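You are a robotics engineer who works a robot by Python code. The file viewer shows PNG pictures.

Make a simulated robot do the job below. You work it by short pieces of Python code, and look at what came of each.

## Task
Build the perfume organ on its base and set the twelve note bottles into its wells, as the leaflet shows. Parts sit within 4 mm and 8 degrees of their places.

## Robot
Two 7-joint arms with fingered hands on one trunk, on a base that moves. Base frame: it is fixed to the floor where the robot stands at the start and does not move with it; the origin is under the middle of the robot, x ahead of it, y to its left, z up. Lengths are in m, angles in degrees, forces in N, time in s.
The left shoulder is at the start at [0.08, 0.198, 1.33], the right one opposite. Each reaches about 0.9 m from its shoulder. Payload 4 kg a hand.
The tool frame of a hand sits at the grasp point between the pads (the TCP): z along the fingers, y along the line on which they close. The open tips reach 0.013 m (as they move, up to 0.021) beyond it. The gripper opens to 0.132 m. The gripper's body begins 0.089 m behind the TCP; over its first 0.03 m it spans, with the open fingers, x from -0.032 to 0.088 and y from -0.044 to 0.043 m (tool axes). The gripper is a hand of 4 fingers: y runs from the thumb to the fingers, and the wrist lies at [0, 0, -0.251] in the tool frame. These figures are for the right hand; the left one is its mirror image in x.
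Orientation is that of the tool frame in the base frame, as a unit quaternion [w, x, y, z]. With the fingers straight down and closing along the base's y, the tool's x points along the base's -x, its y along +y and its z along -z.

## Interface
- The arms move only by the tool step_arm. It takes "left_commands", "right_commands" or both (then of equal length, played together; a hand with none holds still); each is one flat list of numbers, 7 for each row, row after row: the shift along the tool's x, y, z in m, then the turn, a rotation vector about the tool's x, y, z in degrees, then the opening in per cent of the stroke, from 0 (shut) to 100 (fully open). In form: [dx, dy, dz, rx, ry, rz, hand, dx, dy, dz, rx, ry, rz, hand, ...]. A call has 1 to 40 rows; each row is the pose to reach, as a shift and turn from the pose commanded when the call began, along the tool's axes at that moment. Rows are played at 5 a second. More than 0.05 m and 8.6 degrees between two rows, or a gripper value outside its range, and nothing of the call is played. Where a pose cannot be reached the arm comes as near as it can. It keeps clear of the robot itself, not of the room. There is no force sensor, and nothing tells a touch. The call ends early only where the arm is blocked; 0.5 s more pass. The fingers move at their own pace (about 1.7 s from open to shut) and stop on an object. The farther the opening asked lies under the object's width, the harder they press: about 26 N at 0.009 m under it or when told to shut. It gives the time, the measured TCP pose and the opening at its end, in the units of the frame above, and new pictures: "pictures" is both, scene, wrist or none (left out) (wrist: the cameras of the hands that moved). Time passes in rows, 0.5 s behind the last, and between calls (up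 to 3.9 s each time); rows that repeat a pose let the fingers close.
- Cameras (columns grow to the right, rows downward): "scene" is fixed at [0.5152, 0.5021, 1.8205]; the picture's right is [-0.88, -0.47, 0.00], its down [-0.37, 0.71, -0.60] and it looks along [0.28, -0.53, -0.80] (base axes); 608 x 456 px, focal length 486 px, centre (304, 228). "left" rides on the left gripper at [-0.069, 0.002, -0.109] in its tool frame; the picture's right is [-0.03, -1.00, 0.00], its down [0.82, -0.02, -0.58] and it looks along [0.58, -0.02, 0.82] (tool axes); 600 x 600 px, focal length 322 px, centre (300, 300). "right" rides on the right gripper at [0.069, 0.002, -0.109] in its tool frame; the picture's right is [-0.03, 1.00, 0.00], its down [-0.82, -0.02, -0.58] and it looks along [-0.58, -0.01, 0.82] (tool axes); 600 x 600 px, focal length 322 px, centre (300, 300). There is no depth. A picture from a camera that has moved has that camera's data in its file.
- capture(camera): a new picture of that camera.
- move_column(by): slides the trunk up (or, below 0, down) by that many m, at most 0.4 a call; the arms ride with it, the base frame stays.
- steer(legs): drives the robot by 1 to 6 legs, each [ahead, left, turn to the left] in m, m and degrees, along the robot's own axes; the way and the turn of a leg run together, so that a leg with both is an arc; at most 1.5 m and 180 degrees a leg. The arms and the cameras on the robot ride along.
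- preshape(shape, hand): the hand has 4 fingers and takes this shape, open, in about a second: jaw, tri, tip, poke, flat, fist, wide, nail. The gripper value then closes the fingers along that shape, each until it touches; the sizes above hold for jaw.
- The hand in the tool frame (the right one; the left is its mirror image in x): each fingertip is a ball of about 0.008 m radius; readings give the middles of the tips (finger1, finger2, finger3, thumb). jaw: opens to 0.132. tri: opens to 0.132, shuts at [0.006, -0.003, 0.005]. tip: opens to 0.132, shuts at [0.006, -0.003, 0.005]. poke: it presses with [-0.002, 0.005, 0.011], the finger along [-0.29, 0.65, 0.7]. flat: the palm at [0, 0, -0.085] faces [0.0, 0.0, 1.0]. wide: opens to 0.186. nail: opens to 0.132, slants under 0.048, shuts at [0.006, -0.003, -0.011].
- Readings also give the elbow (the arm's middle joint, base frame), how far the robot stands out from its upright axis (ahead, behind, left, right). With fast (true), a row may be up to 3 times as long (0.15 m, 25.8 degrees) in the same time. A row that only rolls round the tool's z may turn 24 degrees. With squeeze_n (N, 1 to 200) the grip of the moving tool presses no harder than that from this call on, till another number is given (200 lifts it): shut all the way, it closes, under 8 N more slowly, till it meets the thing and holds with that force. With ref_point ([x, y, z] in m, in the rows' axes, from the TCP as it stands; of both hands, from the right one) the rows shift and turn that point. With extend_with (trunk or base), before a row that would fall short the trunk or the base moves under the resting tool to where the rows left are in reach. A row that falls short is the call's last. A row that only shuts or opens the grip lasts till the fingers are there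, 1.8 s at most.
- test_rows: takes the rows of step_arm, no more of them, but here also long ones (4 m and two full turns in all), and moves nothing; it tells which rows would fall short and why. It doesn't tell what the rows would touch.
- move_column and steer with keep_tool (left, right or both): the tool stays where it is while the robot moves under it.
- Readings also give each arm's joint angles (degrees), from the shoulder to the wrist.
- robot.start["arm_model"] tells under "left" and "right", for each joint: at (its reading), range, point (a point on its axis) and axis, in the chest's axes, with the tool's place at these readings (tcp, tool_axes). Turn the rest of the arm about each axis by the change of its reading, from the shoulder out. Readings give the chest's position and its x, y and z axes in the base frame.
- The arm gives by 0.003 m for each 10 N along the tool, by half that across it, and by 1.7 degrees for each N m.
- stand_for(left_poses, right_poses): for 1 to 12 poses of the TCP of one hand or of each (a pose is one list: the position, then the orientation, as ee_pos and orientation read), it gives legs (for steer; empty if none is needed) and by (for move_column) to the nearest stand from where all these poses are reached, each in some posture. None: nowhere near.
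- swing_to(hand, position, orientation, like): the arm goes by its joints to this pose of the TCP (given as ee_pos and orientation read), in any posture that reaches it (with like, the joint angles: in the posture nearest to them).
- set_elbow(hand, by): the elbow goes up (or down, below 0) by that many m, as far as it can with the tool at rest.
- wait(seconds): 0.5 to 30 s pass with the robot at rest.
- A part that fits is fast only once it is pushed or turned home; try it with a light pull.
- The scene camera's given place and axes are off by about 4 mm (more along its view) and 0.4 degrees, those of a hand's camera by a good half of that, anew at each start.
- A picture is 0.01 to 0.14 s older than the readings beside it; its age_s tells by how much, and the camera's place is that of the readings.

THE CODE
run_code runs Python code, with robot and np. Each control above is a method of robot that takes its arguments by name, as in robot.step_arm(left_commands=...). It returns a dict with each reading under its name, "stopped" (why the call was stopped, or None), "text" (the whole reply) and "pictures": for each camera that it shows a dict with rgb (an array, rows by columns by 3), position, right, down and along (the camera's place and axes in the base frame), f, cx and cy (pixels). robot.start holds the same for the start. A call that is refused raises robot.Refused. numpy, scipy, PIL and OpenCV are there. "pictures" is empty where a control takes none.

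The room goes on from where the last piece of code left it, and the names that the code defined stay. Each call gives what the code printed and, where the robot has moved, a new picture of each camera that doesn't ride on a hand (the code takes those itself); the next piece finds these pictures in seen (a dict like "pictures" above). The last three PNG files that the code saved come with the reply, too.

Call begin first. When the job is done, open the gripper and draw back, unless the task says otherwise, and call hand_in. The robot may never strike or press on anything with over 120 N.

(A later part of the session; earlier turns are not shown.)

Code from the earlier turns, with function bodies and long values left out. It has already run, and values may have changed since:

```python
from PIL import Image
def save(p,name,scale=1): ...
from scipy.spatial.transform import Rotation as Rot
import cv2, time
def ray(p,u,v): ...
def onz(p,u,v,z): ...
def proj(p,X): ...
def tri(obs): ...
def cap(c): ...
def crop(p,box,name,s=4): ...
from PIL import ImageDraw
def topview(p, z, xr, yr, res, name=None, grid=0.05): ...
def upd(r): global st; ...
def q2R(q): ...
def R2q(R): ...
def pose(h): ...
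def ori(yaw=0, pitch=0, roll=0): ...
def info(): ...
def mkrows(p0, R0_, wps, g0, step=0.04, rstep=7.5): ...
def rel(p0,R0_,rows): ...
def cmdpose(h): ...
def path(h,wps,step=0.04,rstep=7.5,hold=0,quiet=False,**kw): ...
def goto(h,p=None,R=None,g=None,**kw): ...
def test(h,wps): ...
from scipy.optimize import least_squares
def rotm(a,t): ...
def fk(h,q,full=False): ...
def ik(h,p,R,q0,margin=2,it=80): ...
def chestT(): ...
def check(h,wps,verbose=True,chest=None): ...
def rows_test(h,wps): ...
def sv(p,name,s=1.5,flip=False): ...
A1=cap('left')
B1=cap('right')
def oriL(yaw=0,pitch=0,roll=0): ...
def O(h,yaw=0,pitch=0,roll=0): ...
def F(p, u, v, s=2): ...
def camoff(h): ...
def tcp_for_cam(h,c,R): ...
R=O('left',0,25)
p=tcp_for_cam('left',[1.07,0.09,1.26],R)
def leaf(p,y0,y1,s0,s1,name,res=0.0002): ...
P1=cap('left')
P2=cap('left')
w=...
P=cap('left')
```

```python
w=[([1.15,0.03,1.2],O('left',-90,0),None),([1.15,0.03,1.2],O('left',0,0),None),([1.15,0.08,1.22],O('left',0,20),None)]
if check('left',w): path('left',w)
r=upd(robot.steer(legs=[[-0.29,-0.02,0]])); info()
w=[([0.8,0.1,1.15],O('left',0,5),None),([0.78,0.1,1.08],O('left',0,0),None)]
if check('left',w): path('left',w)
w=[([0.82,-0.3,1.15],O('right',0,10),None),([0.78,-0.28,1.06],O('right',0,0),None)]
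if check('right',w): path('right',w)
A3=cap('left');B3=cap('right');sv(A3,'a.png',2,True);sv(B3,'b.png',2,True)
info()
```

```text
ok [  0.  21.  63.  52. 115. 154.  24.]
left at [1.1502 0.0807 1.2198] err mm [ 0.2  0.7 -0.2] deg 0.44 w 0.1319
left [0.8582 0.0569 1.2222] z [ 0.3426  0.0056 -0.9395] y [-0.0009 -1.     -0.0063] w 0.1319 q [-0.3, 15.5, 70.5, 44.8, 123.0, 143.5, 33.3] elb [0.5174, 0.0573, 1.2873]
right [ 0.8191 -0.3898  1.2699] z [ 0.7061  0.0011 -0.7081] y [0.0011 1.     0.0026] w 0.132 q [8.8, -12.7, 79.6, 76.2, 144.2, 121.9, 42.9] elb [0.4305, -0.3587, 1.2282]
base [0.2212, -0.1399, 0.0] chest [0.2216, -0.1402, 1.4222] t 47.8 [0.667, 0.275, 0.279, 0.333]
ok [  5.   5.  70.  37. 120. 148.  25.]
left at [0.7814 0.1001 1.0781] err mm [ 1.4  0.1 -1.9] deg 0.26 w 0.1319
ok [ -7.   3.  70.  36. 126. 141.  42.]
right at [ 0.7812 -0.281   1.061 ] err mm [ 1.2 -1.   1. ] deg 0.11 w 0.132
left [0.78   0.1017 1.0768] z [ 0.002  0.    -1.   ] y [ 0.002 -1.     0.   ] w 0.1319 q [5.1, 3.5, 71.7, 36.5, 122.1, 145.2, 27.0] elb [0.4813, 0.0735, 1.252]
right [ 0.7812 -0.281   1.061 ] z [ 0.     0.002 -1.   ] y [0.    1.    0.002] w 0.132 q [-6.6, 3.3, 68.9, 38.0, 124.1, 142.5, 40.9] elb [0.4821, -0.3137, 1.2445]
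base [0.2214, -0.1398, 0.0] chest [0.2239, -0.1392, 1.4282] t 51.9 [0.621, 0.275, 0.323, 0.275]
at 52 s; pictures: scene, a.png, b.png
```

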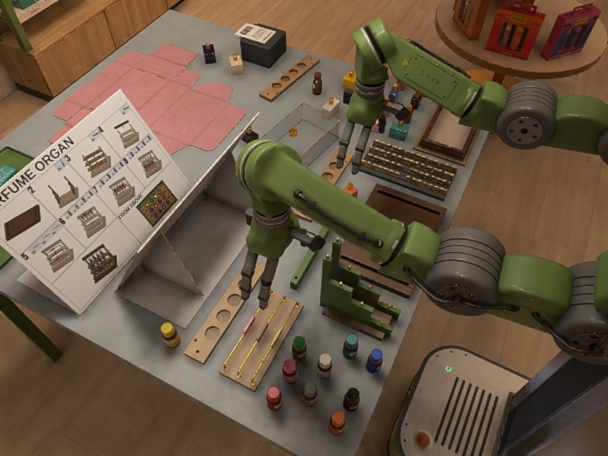

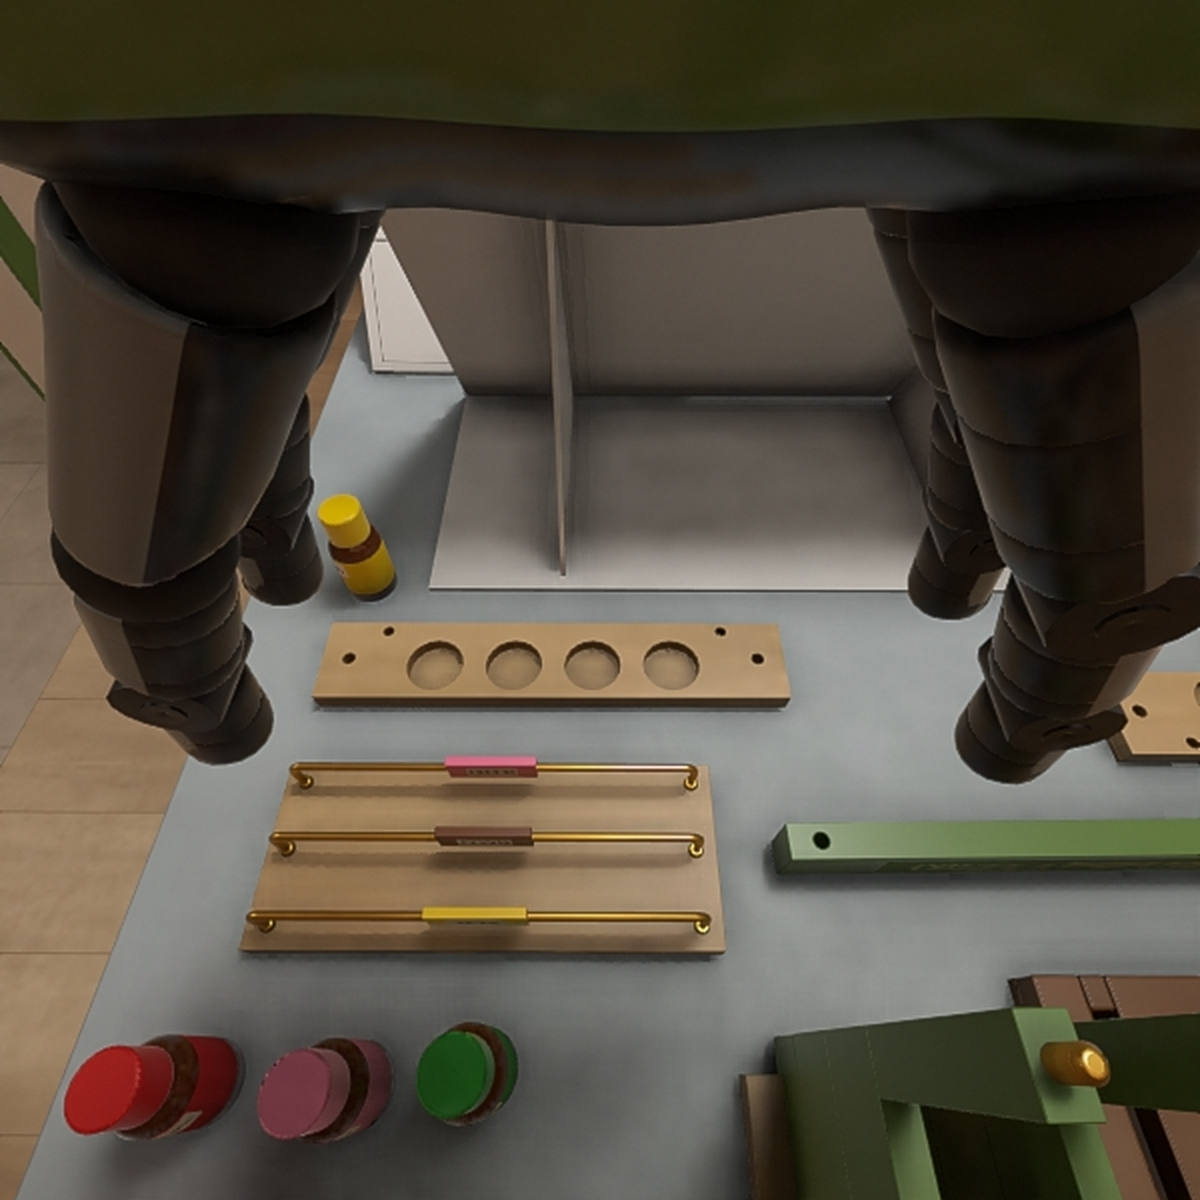

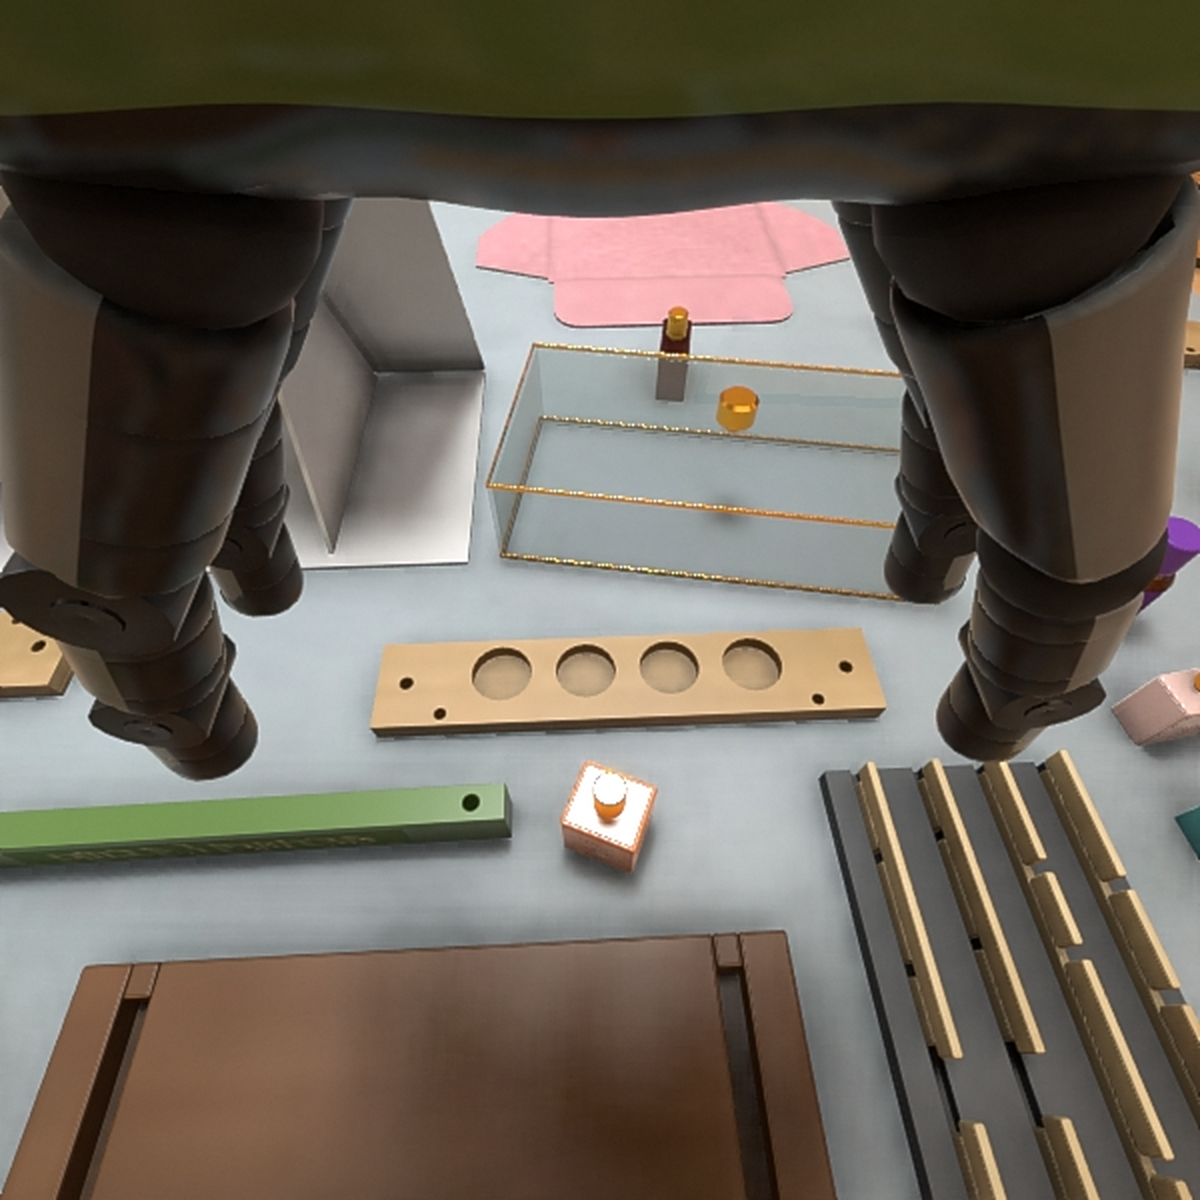

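```python
r=robot.capture(camera='right');print(r.keys());print(r['text'][:300])
def snap(h,wait=0.0):
    if wait: upd(robot.wait(seconds=wait))
    r=robot.capture(camera=h); p=dict(r['pictures'][h]); p['h']=h
    if h!='scene': p['tcp']=pose(h)
    return p
CAL=[]
def calviews(h,L):
    for (x,y,z,yaw,pit,rol) in L:
        w=[([x,y,z],O(h,yaw,pit,rol),None)]
        if check(h,w,verbose=False):
            path(h,w,quiet=True); p=snap(h,0.5); CAL.append(p)
            pm,Rm=pose(h); print(h,(x,y,z,yaw,pit,rol),'err',np.round((pm-[x,y,z])*1000,1),'cam in tool',Rm.inv().apply(p['position']-pm))
        else: print('skip',x,y,z,yaw,pit,rol)
goto('left',[0.7,0.2,1.09])
calviews('right',[(0.78,-0.28,1.06,0,0,0),(0.85,-0.3,1.0,0,0,0),(0.8,-0.3,1.0,0,-10,0),(0.82,-0.25,1.02,-45,0,0),(0.85,-0.2,1.02,-90,0,0),(0.8,-0.3,1.02,0,15,0),(0.82,-0.36,1.02,45,0,0),(0.84,-0.4,1.02,90,0,0),(0.85,-0.33,1.02,120,-5,0),(0.8,-0.3,1.04,60,0,15),(0.72,-0.25,1.0,20,10,0),(0.7,-0.22,0.98,0,0,0),(0.68,-0.28,1.07,0,0,0)])
```

```text
dict_keys(['stopped', 'text', 'taken', 'pictures'])
taken
left at [0.7021 0.1989 1.0909] err mm [ 2.1 -1.1  0.9] deg 0.11 w 0.1319
right (0.78, -0.28, 1.06, 0, 0, 0) err [0.5 0.5 0.9] cam in tool [ 0.071   0.0014 -0.1095]
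right (0.85, -0.3, 1.0, 0, 0, 0) err [-0.4 -0.5  0.7] cam in tool [ 0.0697  0.0008 -0.1093]
right (0.8, -0.3, 1.0, 0, -10, 0) err [ 1.1  1.1 -1.1] cam in tool [ 0.0694  0.0003 -0.1108]
right (0.82, -0.25, 1.02, -45, 0, 0) err [-1.6 -1.3  0.2] cam in tool [ 0.0711  0.0015 -0.1095]
right (0.85, -0.2, 1.02, -90, 0, 0) err [0.4 0.2 1.5] cam in tool [ 0.0709  0.0004 -0.1084]
right (0.8, -0.3, 1.02, 0, 15, 0) err [-0.1 -0.9  0.8] cam in tool [ 0.0702  0.0036 -0.1093]
right (0.82, -0.36, 1.02, 45, 0, 0) err [ 0.2  1.5 -2.9] cam in tool [ 0.0698  0.003  -0.1108]
right (0.84, -0.4, 1.02, 90, 0, 0) err [-0.3 -0.4  1.8] cam in tool [ 0.0694  0.0028 -0.1082]
right (0.85, -0.33, 1.02, 120, -5, 0) err [ 0.   0.7 -1.2] cam in tool [ 0.0684  0.0013 -0.1086]
right (0.8, -0.3, 1.04, 60, 0, 15) err [ 1.3 -1.5 -0.5] cam in tool [ 0.0674  0.0028 -0.1095]
right (0.72, -0.25, 1.0, 20, 10, 0) err [-0.7  2.4  0.8] cam in tool [ 0.0696  0.0015 -0.1093]
right (0.7, -0.22, 0.98, 0, 0, 0) err [ 0.5 -2.1 -0.6] cam in tool [ 0.0701  0.002  -0.11  ]
right (0.68, -0.28, 1.07, 0, 0, 0) err [-0.9  0.2  0.9] cam in tool [ 0.0701  0.0026 -0.1101]
at 82 s; pictures: scene
```

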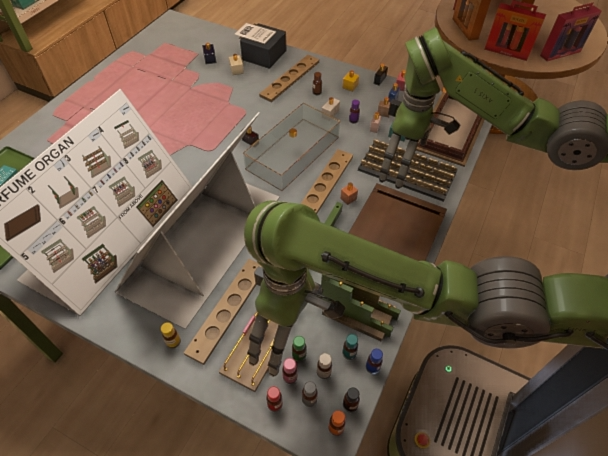

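```python
goto('right',[0.62,-0.42,1.07])
calviews('left',[(0.78,0.13,1.08,0,0,0),(0.85,0.13,1.0,0,0,0),(0.82,0.16,1.0,0,-10,0),(0.82,0.2,1.02,-40,0,0),(0.84,0.22,1.02,-90,0,0),(0.8,0.2,1.02,-30,15,0),(0.83,0.15,1.07,0,10,0),(0.83,0.05,1.07,45,0,0),(0.84,0.0,1.07,90,0,0),(0.85,-0.02,1.07,110,0,0),(0.8,0.05,1.09,60,0,10),(0.8,-0.1,1.08,0,0,0),(0.8,-0.17,1.08,-30,0,0),(0.72,0.0,1.08,0,0,0),(0.68,0.12,1.08,0,0,0)])
print(len(CAL))
ims=[Image.fromarray(np.asarray(p['rgb']).astype(np.uint8)[::-1,::-1]).resize((250,250)) for p in CAL]
M=Image.new('RGB',(1500,1250))
for i,im in enumerate(ims): M.paste(im,((i%6)*250,(i//6)*250))
M.save('a.png')
```

```text
STOPPED: stopped in row 4 (right hand): the arm was blocked (arm near the robot's body); the commanded pose is now the measured one
!! short right err [0.0335 0.0749 0.0005] 0.25623367860166574
time: 83.1
left_ee_pos: [0.7028, 0.1998, 1.0932]
left_orientation: [0.001, 1.0, 0.001, 0.0]
left_grip_width: 0.1319
left_shape: jaw
left_fingertips: [[-0.018, 0.0749, 0.0051], [0.0186, 0.073, 0.0044], [0.0174, -0.0743, 0.0046], [-0.0178, -0.0736, 0.0047]]
left_joint angles: [19.3, -14.6, 89.8, 38.7, 118.0, 150.4, 8.6]
left_elbow: [0.4251, 0.1016, 1.2586]
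right_ee_pos: [0.6535, -0.3451, 1.0705]
right_orientation: [0.002, 0.0, 1.0, 0.002]
right_grip_width: 0.132
right_shape: jaw
right_fingertips: [[0.0185, 0.0738, 0.0056], [-0.0182, 0.0731, 0.0051], [-0.0187, -0.0734, 0.0047], [0.0182, -0.0746, 
left (0.78, 0.13, 1.08, 0, 0, 0) err [0.5 0.  1.3] cam in tool [-0.0688  0.0005 -0.1086]
left (0.85, 0.13, 1.0, 0, 0, 0) err [-0.1 -1.4 -1.3] cam in tool [-0.0696 -0.0001 -0.1095]
left (0.82, 0.16, 1.0, 0, -10, 0) err [-0.8 -0.2  0.8] cam in tool [-0.0676  0.0013 -0.1089]
left (0.82, 0.2, 1.02, -40, 0, 0) err [ 0.2 -0.7 -0.3] cam in tool [-0.0711 -0.0003 -0.1082]
left (0.84, 0.22, 1.02, -90, 0, 0) err [-1.5  0.9  1.9] cam in tool [-0.0703  0.0012 -0.1082]
left (0.8, 0.2, 1.02, -30, 15, 0) err [ 0.9  0.9 -1.3] cam in tool [-0.0687  0.0012 -0.1077]
left (0.83, 0.15, 1.07, 0, 10, 0) err [ 0.2 -0.3 -1.6] cam in tool [-0.069   0.0016 -0.1104]
left (0.83, 0.05, 1.07, 45, 0, 0) err [-0.6 -0.4  0.1] cam in tool [-0.0681  0.0008 -0.1101]
left (0.84, 0.0, 1.07, 90, 0, 0) err [1.2 0.4 0.4] cam in tool [-0.0676  0.0026 -0.1095]
left (0.85, -0.02, 1.07, 110, 0, 0) err [ 0.2  0.1 -0.2] cam in tool [-0.0663  0.0033 -0.1092]
left (0.8, 0.05, 1.09, 60, 0, 10) err [-0.6 -0.5  2.7] cam in tool [-0.0677  0.0011 -0.1084]
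left (0.8, -0.1, 1.08, 0, 0, 0) err [ 0.   0.5 -1.8] cam in tool [-0.0682  0.     -0.1082]
left (0.8, -0.17, 1.08, -30, 0, 0) err [-0.4 -0.7  0.6] cam in tool [-0.0691  0.0003 -0.1083]
left (0.72, 0.0, 1.08, 0, 0, 0) err [-1.8  1.6 -4.2] cam in tool [-0.0699  0.0011 -0.1099]
left (0.68, 0.12, 1.08, 0, 0, 0) err [ 3.3 -1.8  4.4] cam in tool [-0.0695  0.0014 -0.1087]
28
at 119 s; pictures: scene, a.png
```

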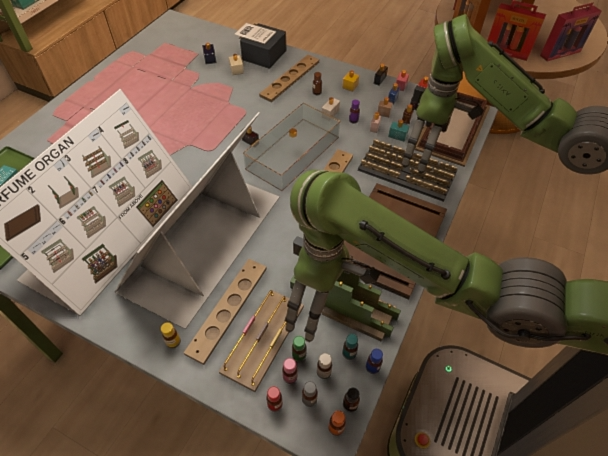

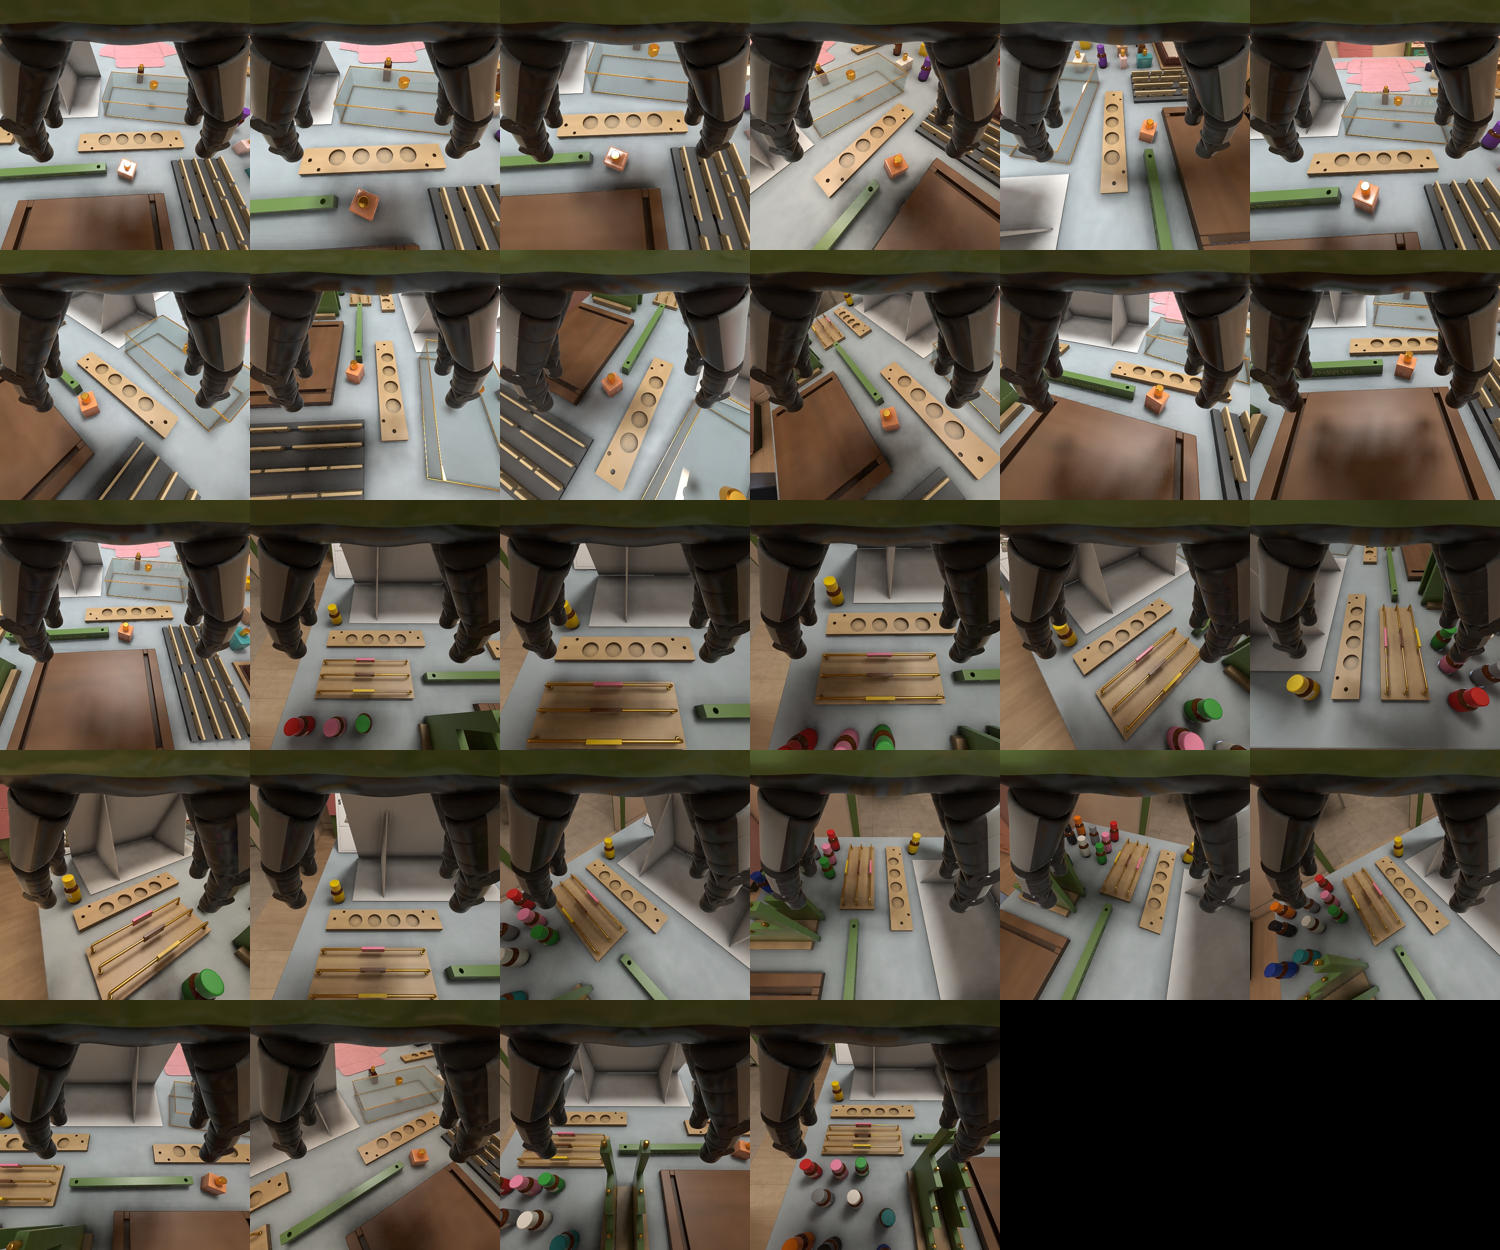

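```python
def Fz(p,u,v,z,s=2): return onz(p,600-u/s,600-v/s,z)
PT={}
for n,(u,v) in dict(A1=(349,658),A2=(389,631),A3=(720,632),A4=(758,658)).items(): PT[n]=Fz(A3,u,v,0.868)
for n,(u,v) in dict(B1=(406,683),B2=(440,714),B3=(818,699),B4=(846,666)).items(): PT[n]=Fz(B3,u,v,0.868)
PT['H1']=Fz(A3,822,840,0.885);PT['H2']=Fz(B3,471,802,0.885)
print(PT)
def gray(p): return np.asarray(p['rgb']).astype(np.float32).mean(-1)
def blob(p,uv,rad,sr=7):
    # dark round blob near uv (continuous pixel coords, centre of pixel 0 = 0.5)
    g=gray(p);u,v=uv;W=int(sr+rad*2.2+2);u0,v0=int(u)-W,int(v)-W
    if u0<0 or v0<0 or u0+2*W+1>g.shape[1] or v0+2*W+1>g.shape[0]: return None
    w=g[v0:v0+2*W+1,u0:u0+2*W+1]
    dog=cv2.GaussianBlur(w,(0,0),rad*1.6)-cv2.GaussianBlur(w,(0,0),rad*0.6)
    yy,xx=np.mgrid[:w.shape[0],:w.shape[1]]
    dog[np.hypot(xx-W,yy-W)>sr]=-1e9
    j,i=np.unravel_index(np.argmax(dog),dog.shape);cx,cy=float(i),float(j)
    for _ in range(3):
        d=np.hypot(xx-cx,yy-cy);ring=w[(d>rad*1.25+0.8)&(d<rad*1.25+2.3)]
        bg=np.median(ring);fg=np.percentile(w[d<max(rad*0.7,1)],50)
        if bg-fg<20 or bg<45: return None
        a=np.clip(((bg-w)/(bg-fg)-0.25)/0.5,0,1)*(d<rad*1.25+0.8)
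        if a.sum()<1: return None
        cx,cy=(a*xx).sum()/a.sum(),(a*yy).sum()/a.sum()
    if np.percentile(ring,12)<fg+0.55*(bg-fg): return None
    return np.array([u0+cx+0.5,v0+cy+0.5])
VIEWS=CAL+[A3|{'h':'left'},B3|{'h':'right'},A1|{'h':'left'},B1|{'h':'right'}]
def detect(VIEWS,PT,sr=7,corr=lambda p:p):
    ob=[]
    for i,p in enumerate(VIEWS):
        pc=corr(p)
        for n,X in PT.items():
            d=(X-pc['position'])@pc['along']
            if d<0.05: continue
            uv=proj(pc,X);rad=p['f']*0.0031/d
            if rad<1.9 or uv[1]>480: continue
            b=blob(p,uv,rad,sr)
            if b is not None: ob.append((i,n,b,uv))
    return ob
OB=detect(VIEWS,PT)
print(len(OB))
for n in PT:
    o=[(VIEWS[i],b[0],b[1]) for i,m,b,uv in OB if m==n]
    X,e=tri(o);print(n,len(o),X,np.round(np.linalg.norm(e,axis=1),1)); PT[n]=X
```

```text
{'A1': array([0.8939, 0.2477, 0.868 ]), 'A2': array([0.9127, 0.2289, 0.868 ]), 'A3': array([0.9175, 0.0351, 0.868 ]), 'A4': array([0.9005, 0.0148, 0.868 ]), 'B1': array([ 0.8742, -0.1794,  0.868 ]), 'B2': array([ 0.8559, -0.1994,  0.868 ]), 'B3': array([ 0.8593, -0.3947,  0.868 ]), 'B4': array([ 0.8784, -0.414 ,  0.868 ]), 'H1': array([0.7957, 0.0013, 0.885 ]), 'H2': array([ 0.8047, -0.2226,  0.885 ])}
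154
A1 13 [0.8916 0.2467 0.8722] [0.4 0.4 1.4 3.5 4.  2.1 1.3 1.1 1.9 2.5 0.7 0.7 0.9]
A2 14 [0.9101 0.2281 0.8722] [0.5 0.3 1.3 3.3 3.6 1.9 1.3 1.  2.1 2.4 0.8 0.1 0.6 0.9]
A3 18 [0.9145 0.0367 0.8735] [0.7 0.9 0.5 0.4 0.9 2.6 1.6 1.6 1.4 1.1 3.2 4.2 1.1 1.2 1.4 0.4 0.7 0.9]
A4 18 [0.8971 0.0174 0.8735] [0.2 0.8 0.9 0.5 0.4 2.5 1.6 1.6 1.6 0.9 3.2 4.4 1.2 1.4 1.6 0.6 0.9 0.9]
B1 18 [ 0.8699 -0.1827  0.8739] [0.6 2.8 1.6 0.4 1.3 2.  0.9 0.4 0.4 0.8 0.2 0.5 0.2 0.5 1.  1.2 0.5 1.3]
B2 16 [ 0.8523 -0.2021  0.874 ] [0.6 2.7 1.6 0.4 1.4 2.1 1.1 0.5 0.3 0.8 0.4 0.7 0.8 1.1 0.5 1.3]
B3 12 [ 0.8559 -0.3932  0.8739] [0.7 1.7 2.1 0.1 0.6 2.  1.1 0.9 0.4 1.  0.8 0.9]
B4 12 [ 0.8742 -0.4119  0.8737] [0.5 1.5 2.1 0.3 0.5 1.9 1.3 0.9 0.7 0.2 0.5 0.9]
H1 16 [0.7943 0.0042 0.8904] [1.1 0.5 1.  0.8 0.9 2.2 1.1 3.2 4.5 1.7 1.8 0.7 1.3 1.2 0.4 1.6]
H2 17 [ 0.8018 -0.2249  0.8906] [0.5 3.4 1.7 0.7 1.2 2.3 1.2 0.5 0.5 1.1 0.4 0.4 0.3 0.9 1.2 1.5 1.4]
at 119 s; pictures: none, as the robot has not moved
```

```python
def camR(p):
    M=np.array([p['right'],p['down'],p['along']]).T; U,_,Vt=np.linalg.svd(M); return U@Vt
def withpose(p,t,R,f=None,c=None):
    q=dict(p);q['position']=np.array(t);q['right'],q['down'],q['along']=R[:,0],R[:,1],R[:,2]
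    if f is not None:q['f']=f
    if c is not None:q['cx'],q['cy']=c
    return q
def apply6(p,x):
    R=camR(p); return withpose(p,p['position']+R@x[:3],R@Rot.from_rotvec(x[3:6]).as_matrix())
names=list(PT);NV=len(VIEWS)
def BA(intr):
  def unpack(x):
    K={'left':x[0:10],'right':x[10:20]};X=x[20:20+3*len(names)].reshape(-1,3);V=x[20+3*len(names):].reshape(-1,6);return K,X,V
  def res(x):
    K,X,V=unpack(x);cs=[]
    for p,v in zip(VIEWS,V):
        k=K[p['h']];q=apply6(apply6(p,k[:6]),v);q['f']=p['f']+k[6];q['cx']+=k[7];q['cy']+=k[8];cs.append(q)
    r=[]
    for i,n,b,_ in OB:
        uv=proj(cs[i],X[names.index(n)]);d=(uv-300)/322;uv=300+322*d*(1+K[VIEWS[i]['h']][9]*(d@d))
        r+=list((uv-b)/0.12)
    r+=list((V/np.array([7e-4]*3+[np.radians(0.12)]*3)).ravel())
    for k in K.values(): r+=list(k/np.array([2.5e-3]*3+[np.radians(0.3)]*3+([3,1,1,0.03] if intr else [1e-3,1e-3,1e-3,1e-6])))
    return np.array(r)
  x0=np.r_[np.zeros(20),np.array([PT[n] for n in names]).ravel(),np.zeros(6*NV)]
  s=least_squares(res,x0,loss='soft_l1',f_scale=2,x_scale='jac',max_nfev=25)
  K,X,V=unpack(s.x);r=res(s.x)[:2*len(OB)]*0.12
  sd=np.sqrt(np.diag(np.linalg.inv(s.jac.T@s.jac)))
  print('rms px',r.std(),'cost',s.cost)
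  for j,h in enumerate(K): print(h,K[h][:3]*1000,np.degrees(K[h][3:6]),K[h][6:],'sd',sd[j*10:j*10+3]*1000,np.degrees(sd[j*10+3:j*10+6]),sd[j*10+6:j*10+10])
  print('view noise mm',V[:,:3].std(0)*1000,'deg',np.degrees(V[:,3:].std(0)))
  return K,X,V
K,X,V=BA(True)
K,X,V=BA(False)
for n,x in zip(names,X): print(n,x)
D=dict(zip(names,X))
for a,b in [('A1','A4'),('B1','B4'),('A2','A3'),('B2','B3'),('H1','H2'),('A1','A2'),('B1','B2')]: print(a,b,np.linalg.norm(D[a]-D[b]))
```

```text
rms px 0.038208465014079485 cost 42.13996188127672
left [ 3.2606  0.2207 -0.858 ] [ 0.0076 -0.1882  0.0614] [ 0.3473 -0.1573  0.0051  0.0001] sd [0.3988 0.7869 1.3206] [0.1196 0.07   0.0624] [0.897  0.3146 0.6475 0.0012]
right [ 0.3171  0.1403 -0.1729] [ 0.1592  0.031  -0.0458] [-0.0218  0.2269 -0.3247  0.0029] sd [0.3813 0.7651 1.208 ] [0.1191 0.0817 0.0647] [0.835  0.4483 0.6756 0.0017]
view noise mm [0.4334 0.3721 0.4646] deg [0.0507 0.0527 0.054 ]
rms px 0.03984199387400686 cost 44.0472708792112
left [ 3.2733  0.3846 -0.7854] [ 0.0144 -0.1606  0.0635] [ 0. -0. -0. -0.] sd [0.376  0.7704 0.9914] [0.0569 0.0633 0.061 ] [0.001 0.001 0.001 0.   ]
right [ 0.2543  0.2518 -0.1568] [ 0.1092 -0.0037 -0.0436] [-0.  0. -0.  0.] sd [0.3639 0.7581 0.9887] [0.0627 0.061  0.0645] [0.001 0.001 0.001 0.   ]
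view noise mm [0.4503 0.3879 0.4634] deg [0.0529 0.0515 0.0535]
A1 [0.8916 0.2485 0.8727]
A2 [0.9101 0.23   0.8727]
A3 [0.9147 0.038  0.8729]
A4 [0.8972 0.0186 0.8729]
B1 [ 0.8701 -0.1821  0.8729]
B2 [ 0.8525 -0.2015  0.8729]
B3 [ 0.8562 -0.3935  0.8727]
B4 [ 0.8746 -0.4122  0.8726]
H1 [0.7937 0.0054 0.8898]
H2 [ 0.8019 -0.2243  0.8897]
A1 A4 0.2300199611776332
B1 B4 0.23011153827584077
A2 A3 0.19201666928156583
B2 B3 0.1920729401848324
H1 H2 0.229913535040958
A1 A2 0.026193229184462135
B1 B2 0.02617399199973815
at 119 s; pictures: none, as the robot has not moved
```

```python
KC={h:K[h][:6].copy() for h in K}
MAP=dict(D)
def fix(p):
    if p.get('fixed') or p['h']=='scene': return p
    q=apply6(p,KC[p['h']]);q['fixed']=True;return q
VW=[]
for p,v in zip(VIEWS,V):
    q=apply6(apply6(p,KC[p['h']]),v);q['fixed']=True;VW.append(q)
def look(h,wait=0.0): return fix(snap(h,wait))
def go(h,wps,**kw):
    if not check(h,wps,verbose=False):
        check(h,wps); raise RuntimeError('out of reach')
    r=path(h,wps,**kw)
    if r.get('stopped'): raise RuntimeError('stopped')
    return r
go('left',[([0.72,0.22,1.07],None,None)])
go('right',[([0.72,-0.25,1.04],None,None),([0.66,-0.2,1.0],O('right',90,0),None),([0.65,-0.13,0.97],O('right',90,10),None)])
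SP=[look('right',0.5)];sv(SP[0],'a.png',2,True)
go('left',[([0.68,0.15,1.03],O('left',-90,0),None),([0.65,0.13,1.0],O('left',-90,10),None)])
SP.append(look('left',0.5));sv(SP[1],'b.png',2,True)
info()
```

```text
left at [0.7193 0.2202 1.0697] err mm [-0.7  0.2 -0.3] deg 0.11 w 0.1319
right at [ 0.6495 -0.1301  0.9724] err mm [-0.5 -0.1  2.4] deg 0.34 w 0.132
left at [0.6491 0.1319 1.002 ] err mm [-0.9  1.9  2. ] deg 0.44 w 0.1319
left [0.6487 0.1305 1.0016] z [-0.0032 -0.1774 -0.9841] y [-1.      0.0045  0.0024] w 0.1319 q [18.5, -33.5, 86.7, 53.8, 134.6, 142.2, -71.3] elb [0.3635, 0.0755, 1.1955]
right [ 0.6507 -0.129   0.9716] z [ 0.0055  0.1747 -0.9846] y [-1.     -0.0009 -0.0058] w 0.132 q [-25.3, -26.5, 77.0, 54.4, 145.6, 124.5, -16.4] elb [0.3718, -0.3034, 1.1748]
base [0.2214, -0.1398, 0.0] chest [0.2238, -0.1379, 1.4052] t 129.6 [0.512, 0.275, 0.386, 0.304]
at 130 s; pictures: scene, a.png, b.png
```

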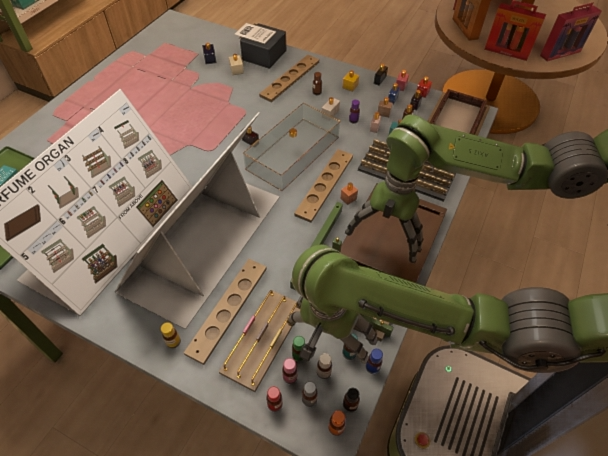

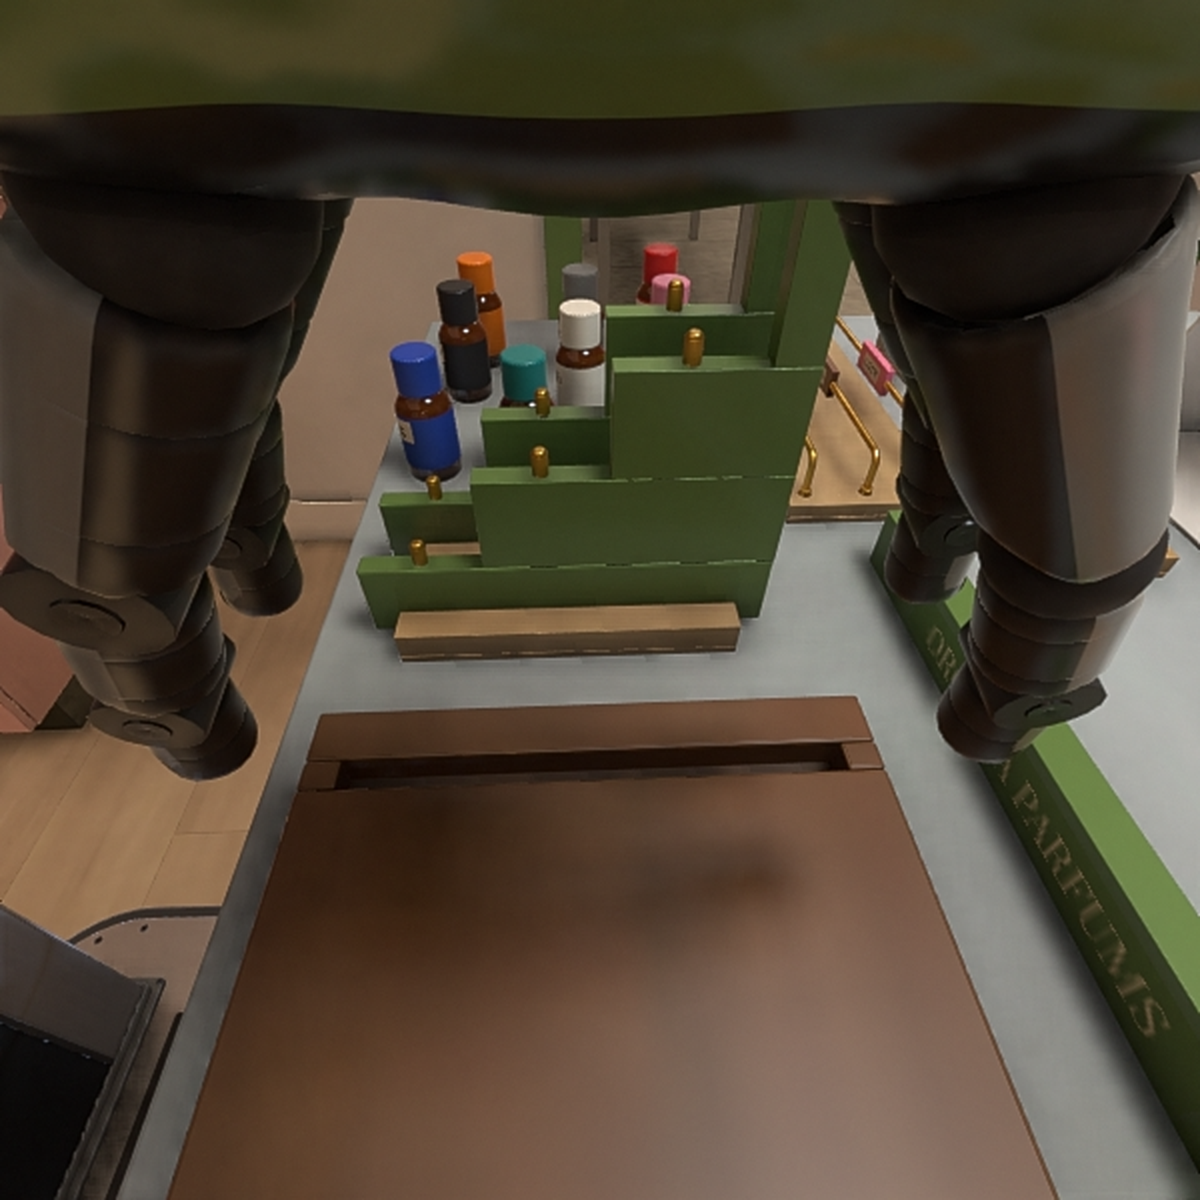

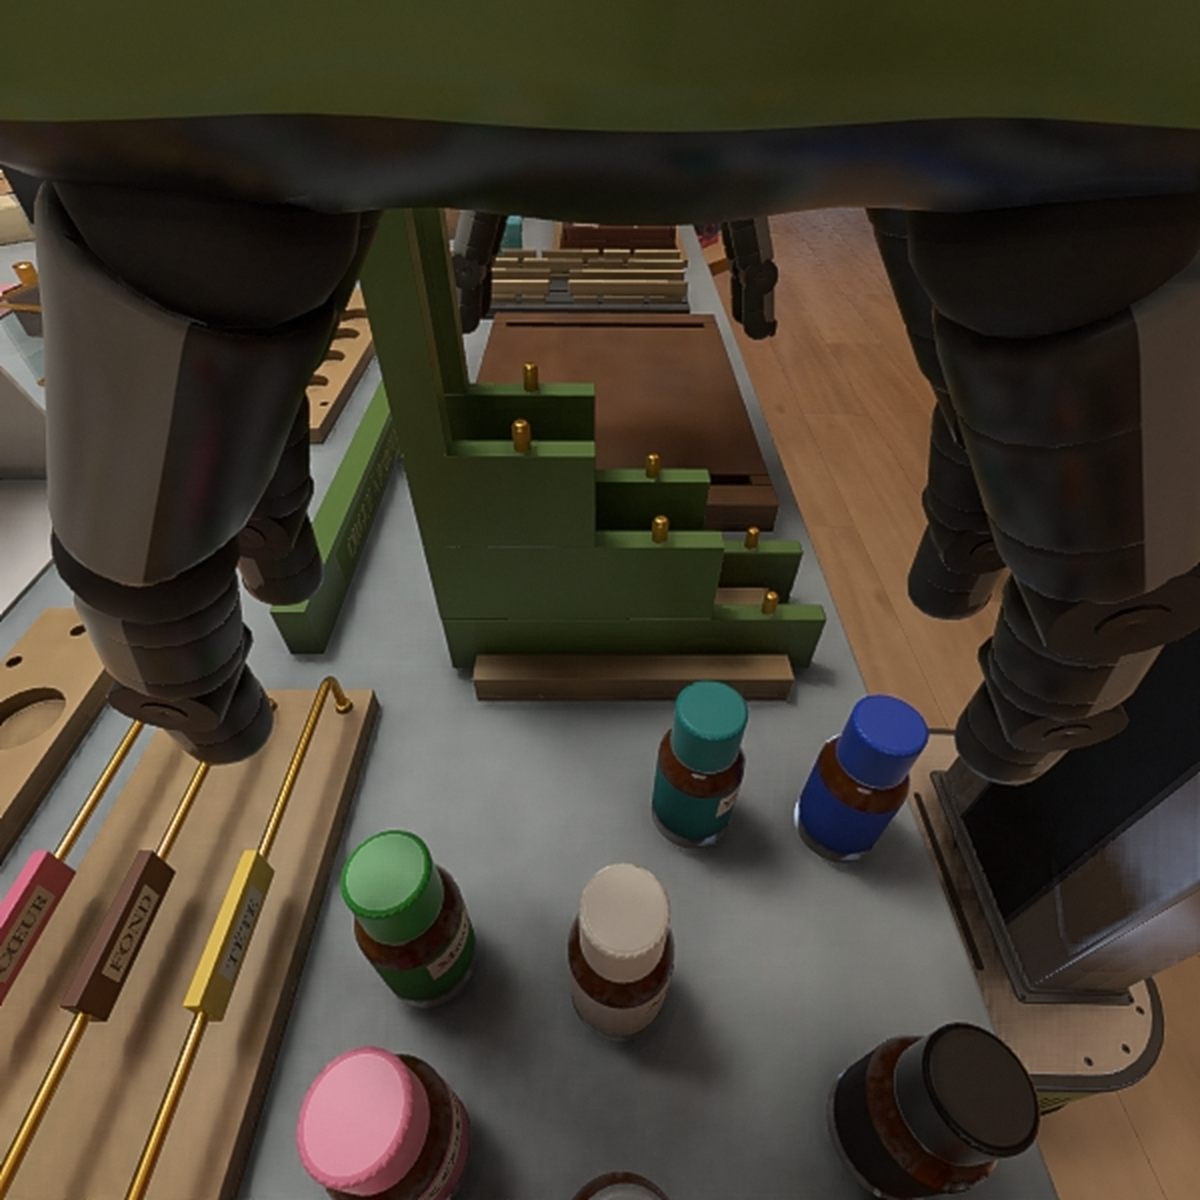

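```python
a1,b1,a3,b3=VW[-2],VW[-1],VW[-4],VW[-3]
for nm,o in dict(
 p1s1=[F(SP[0],358,572),F(SP[1],799,541),F(a1,905,1000)],
 p1s2=[F(SP[0],471,483),F(SP[1],707,470),F(a1,909,870)],
 p1s3=[F(SP[0],613,372),F(SP[1],594,384),F(a1,915,738)],
 p1s1b=[F(SP[0],362,558),F(SP[1],802,553),F(a1,884,1000)],
 p2s1=[F(SP[0],382,493),F(SP[1],825,619),F(a1,793,1000)],
 p2s3=[F(SP[0],607,307),F(SP[1],594,456),F(a1,798,737)],
 p2pin1=[F(SP[0],433,477),F(SP[1],771,594),F(a1,801,938)],
 p2top=[F(a1,841,523),F(a3,1092,1062)],
 p2topc=[F(a1,849,552),F(a3,1104,1122)],
 basefl=[F(SP[0],320,715),F(b1,338,1012),F(a1,993,1016)],
 basebl=[F(SP[0],857,697),F(b1,391,689),F(b3,84,967)],
 basebr=[F(b1,786,674),F(b3,786,931)],
 slotf=[F(SP[0],340,760),F(b1,379,985)],
 slotb=[F(SP[0],840,742),F(b1,417,702),F(b3,124,999)],
 slotb2=[F(SP[0],851,769),F(b1,431,702),F(b3,151,998)],
 ).items():
    X,e=tri(o);print(nm,X,np.round(np.linalg.norm(e,axis=1),1))
print(Fz(SP[0],758,617,0.861),Fz(SP[1],453,667,0.861),Fz(SP[1],809,667,0.861))
```

```text
p1s1 [ 0.5567 -0.0262  0.8966] [0.9 0.4 0.4]
p1s2 [ 0.6067 -0.0249  0.9371] [1.2 0.3 0.8]
p1s3 [ 0.6564 -0.0241  0.9771] [1.7 0.9 1. ]
p1s1b [ 0.5566 -0.017   0.8961] [1.5 1.  1.1]
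p2s1 [0.5555 0.027  0.8966] [1.7 1.6 1.1]
p2s3 [0.6556 0.0303 0.9771] [1.1 0.6 1. ]
p2pin1 [0.5806 0.0229 0.9076] [1.2 0.6 0.7]
p2top [0.7135 0.0262 1.0638] [0.2 0.7]
p2topc [0.7057 0.0216 1.0546] [0.4 1.1]
basefl [ 0.5523 -0.0787  0.8756] [3.5 1.9 1.6]
basebl [ 0.7439 -0.0764  0.8789] [1.2 0.1 1.3]
basebr [ 0.75   -0.355   0.8785] [0.2 0.4]
slotf [ 0.565 -0.101  0.882] [1.  0.6]
slotb [ 0.7325 -0.0963  0.8797] [1.3 0.5 0.4]
slotb2 [ 0.7329 -0.106   0.879 ] [0.9 0.4 0.4]
[ 0.722  -0.0199  0.861 ] [0.7213 0.0274 0.861 ] [0.5545 0.0235 0.861 ]
at 130 s; pictures: none, as the robot has not moved
```

```python
from scipy.ndimage import map_coordinates
def box_edges(b):
    lo,hi=np.array(b[0],float),np.array(b[1],float);E=[]
    for a in range(3):
        o=[i for i in range(3) if i!=a]
        for s in (0,1):
            for t in (0,1):
                p=lo.copy();p[o[0]]=(lo,hi)[s][o[0]];p[o[1]]=(lo,hi)[t][o[1]];q=p.copy();q[a]=hi[a];E.append((p,q))
    return E
def occluded(o,Pts,boxes,eps=3e-4):
    occ=np.zeros(len(Pts),bool);d=Pts-o
    for lo,hi in boxes:
        lo=np.array(lo)+eps;hi=np.array(hi)-eps
        with np.errstate(divide='ignore',invalid='ignore'):
            t1=(lo-o)/d;t2=(hi-o)/d
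        tn=np.minimum(t1,t2).max(1);tf=np.maximum(t1,t2).min(1)
        occ|=(tn<tf)&(tn<1)&(tf>0)
    return occ
def T4(p,R):
    T=np.eye(4);T[:3,:3]=R.as_matrix() if isinstance(R,Rot) else R;T[:3,3]=p;return T
def ap(T,P): return np.asarray(P)@T[:3,:3].T+T[:3,3]
def Tz(x,y,z,yaw,rx=0,ry=0): return T4([x,y,z],Rot.from_euler('z',yaw,degrees=True)*Rot.from_euler('xy',[rx,ry],degrees=True))
def imgf(p):
    if 'f32' not in p: p['f32']=cv2.GaussianBlur(np.sqrt(np.asarray(p['rgb']).astype(np.float32))*16,(0,0),0.6)
    return p['f32']
def fingermask(p):
    return p.get('mask')
def edge_samples(model,x,p,ds=0.003):
    # model(x)->(T,edges,occluder boxes in the object frame)
    T,E,Bx=model(x);idx=[];ts=[]
    for k,(a,b) in enumerate(E):
        L=np.linalg.norm(b-a);n=max(1,int(L/ds))
        for t in (np.arange(n)+0.5)/n: idx.append(k);ts.append(t)
    idx=np.array(idx);ts=np.array(ts);A=np.array([e[0] for e in E]);B=np.array([e[1] for e in E])
    P=A[idx]+(B-A)[idx]*ts[:,None];o=ap(np.linalg.inv(T),p['position'])
    ok=~occluded(o,P,Bx);W=ap(T,P);ok&=((W-p['position'])@p['along'])>0.03
    uv=proj(p,W);H,Wd=p['rgb'].shape[:2]
    ok&=(uv[:,0]>8)&(uv[:,0]<Wd-8)&(uv[:,1]>8)&(uv[:,1]<H-8)
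    m=fingermask(p)
    if m is not None: ok&=~m[np.clip(uv[:,1].astype(int),0,H-1),np.clip(uv[:,0].astype(int),0,Wd-1)]
    dd=(B-A)[idx];dd/=np.linalg.norm(dd,axis=1)[:,None]
    tv=proj(p,ap(T,P+dd*1e-3))-uv;ln=np.linalg.norm(tv,axis=1);ok&=ln>0.15;tv/=np.maximum(ln,1e-9)[:,None]
    return idx[ok],ts[ok],uv[ok],np.stack([-tv[ok,1],tv[ok,0]],1)
def edge_find(p,uv,n,sr,thr=3.0):
    im=imgf(p);s=np.arange(-sr-0.5,sr+0.51,0.25);t=np.stack([n[:,1],-n[:,0]],1);prof=0
    for k in (-1,0,1):
        Q=uv[:,None,:]+n[:,None,:]*s[None,:,None]+k*t[:,None,:]-0.5
        prof=prof+np.stack([map_coordinates(im[...,c],[Q[...,1],Q[...,0]],order=1,mode='nearest') for c in range(3)],-1)/3
    g=np.linalg.norm(prof[:,4:]-prof[:,:-4],axis=-1);sc=s[2:-2]
    loc=np.zeros_like(g,bool);loc[:,1:-1]=(g[:,1:-1]>=g[:,:-2])&(g[:,1:-1]>=g[:,2:])
    score=np.where(loc,np.sqrt(g)*np.exp(-0.5*(sc/(sr*0.8))**2),0)
    j=np.clip(score.argmax(1),1,len(sc)-2);r=np.arange(len(j))
    a,b,c=g[r,j-1],g[r,j],g[r,j+1];off=np.clip(0.5*(a-c)/np.minimum(a-2*b+c,-1e-6),-1,1)*0.25
    return sc[j]+off,(b>thr)&(score.max(1)>0),b
def fit(model,x0,views,free=None,srs=(5,3,2,1.5),viewfree=False,prior=None,ds=0.003,verbose=True,thr=3.0):
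    x=np.array(x0,float);free=list(range(len(x))) if free is None else list(free);nf=len(free)
    Vv=np.zeros((len(views),6));sig=np.array([4.5e-4]*3+[np.radians(0.053)]*3);xp=x.copy()
    for sr in srs:
        data=[]
        for p,v in zip(views,Vv):
            q=apply6(p,v);idx,ts,uv,n=edge_samples(model,x,q,ds)
            if len(idx)==0: data.append(None);continue
            d,ok,g=edge_find(p,uv,n,sr,thr);data.append((idx[ok],ts[ok],(uv+n*d[:,None])[ok],n[ok]))
        def res(z,raw=False):
            xx=x.copy();xx[free]=z[:nf];T,E,_=model(xx);A=np.array([e[0] for e in E]);B=np.array([e[1] for e in E]);r=[]
            for k,(p,dt) in enumerate(zip(views,data)):
                if dt is None: continue
                q=apply6(p,z[nf+6*k:nf+6*k+6]) if viewfree else p
                idx,ts,m,n=dt;r.append(((proj(q,ap(T,A[idx]+(B-A)[idx]*ts[:,None]))-m)*n).sum(1))
            r=np.concatenate(r)
            if raw: return r
            c=max(0.35,sr/5);r=np.sign(r)*c*np.sqrt(np.log1p((r/c)**2))/1.0
            ex=[]
            if viewfree: ex.append((z[nf:].reshape(-1,6)/sig).ravel())
            if prior is not None: ex.append((xx-xp)[free]/np.array(prior,float)[free])
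            return np.concatenate([r]+ex)
        z0=np.r_[x[free],Vv.ravel()] if viewfree else x[free]
        s=least_squares(res,z0,x_scale='jac',max_nfev=12,diff_step=None)
        x[free]=s.x[:nf]
        if viewfree: Vv=s.x[nf:].reshape(-1,6)
    r=res(s.x,True)
    if verbose: print('n',len(r),'med|r| %.2f'%np.median(np.abs(r)),'in<0.5: %.2f'%(np.abs(r)<0.5).mean(),'x',x)
    return x,[apply6(p,v) for p,v in zip(views,Vv)]
def overlay(p,items,name=None,s=3,box=None,pts=None,flip=True,gain=1.0):
    a=np.clip(np.asarray(p['rgb']).astype(np.float32)*gain,0,255).astype(np.uint8);H,W=a.shape[:2]
    im=Image.fromarray(a).resize((W*s,H*s),Image.BICUBIC);d=ImageDraw.Draw(im);allp=[]
    cols=[(255,0,255),(0,255,255),(255,255,0),(255,60,60)]
    for k,(model,x) in enumerate(items):
        idx,ts,uv,n=edge_samples(model,x,p,0.0015);allp+=list(uv)
        for u,v in uv*s: d.ellipse([u-1.2,v-1.2,u+0.2,v+0.2],fill=cols[k%4])
    if pts is not None:
        for u,v in proj(p,np.array(pts))*s: d.line([u-5,v,u+5,v],fill=(0,255,255));d.line([u,v-5,u,v+5],fill=(0,255,255));allp.append([u/s,v/s])
    if box=='auto':
        ap_=np.array(allp);box=(max(0,ap_[:,0].min()-20),max(0,ap_[:,1].min()-20),min(W,ap_[:,0].max()+20),min(H,ap_[:,1].max()+20))
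    if box is not None: im=im.crop([int(b*s) for b in box])
    if flip and p['h']!='scene': im=im.rotate(180)
    if name: im.save(name)
    return im
def tile(ims,name,W=1500):
    x=y=h=0;pos=[]
    for im in ims:
        if x+im.width>W and x>0: x=0;y+=h;h=0
        pos.append((x,y));x+=im.width;h=max(h,im.height)
    M=Image.new('RGB',(max(p[0]+im.width for p,im in zip(pos,ims)),y+h))
    for im,p in zip(ims,pos): M.paste(im,p)
    M.save(name)
# finger masks for the open hands, from the variance over the calibration views
MASK={}
for h in ['left','right']:
    S=np.array([np.asarray(p['rgb']).astype(np.float32).mean(-1) for p in VW if p['h']==h])
    sd=S.std(0);m=(cv2.GaussianBlur(sd,(0,0),1.5)<(9 if h=='left' else 14)).astype(np.uint8)
    m=cv2.morphologyEx(m,cv2.MORPH_CLOSE,np.ones((25,25),np.uint8))
    nl,lab=cv2.connectedComponents(m);m=(lab==lab[590,300]).astype(np.uint8)
    MASK[h]=cv2.dilate(m,np.ones((13,13),np.uint8))>0
tile([Image.fromarray((np.asarray(p['rgb'])*(1-0.6*MASK[p['h']][...,None])+0.6*MASK[p['h']][...,None]*np.array([255,0,0])).astype(np.uint8)) for p in SP],'a.png')
```

```text
at 130 s; pictures: a.png
```

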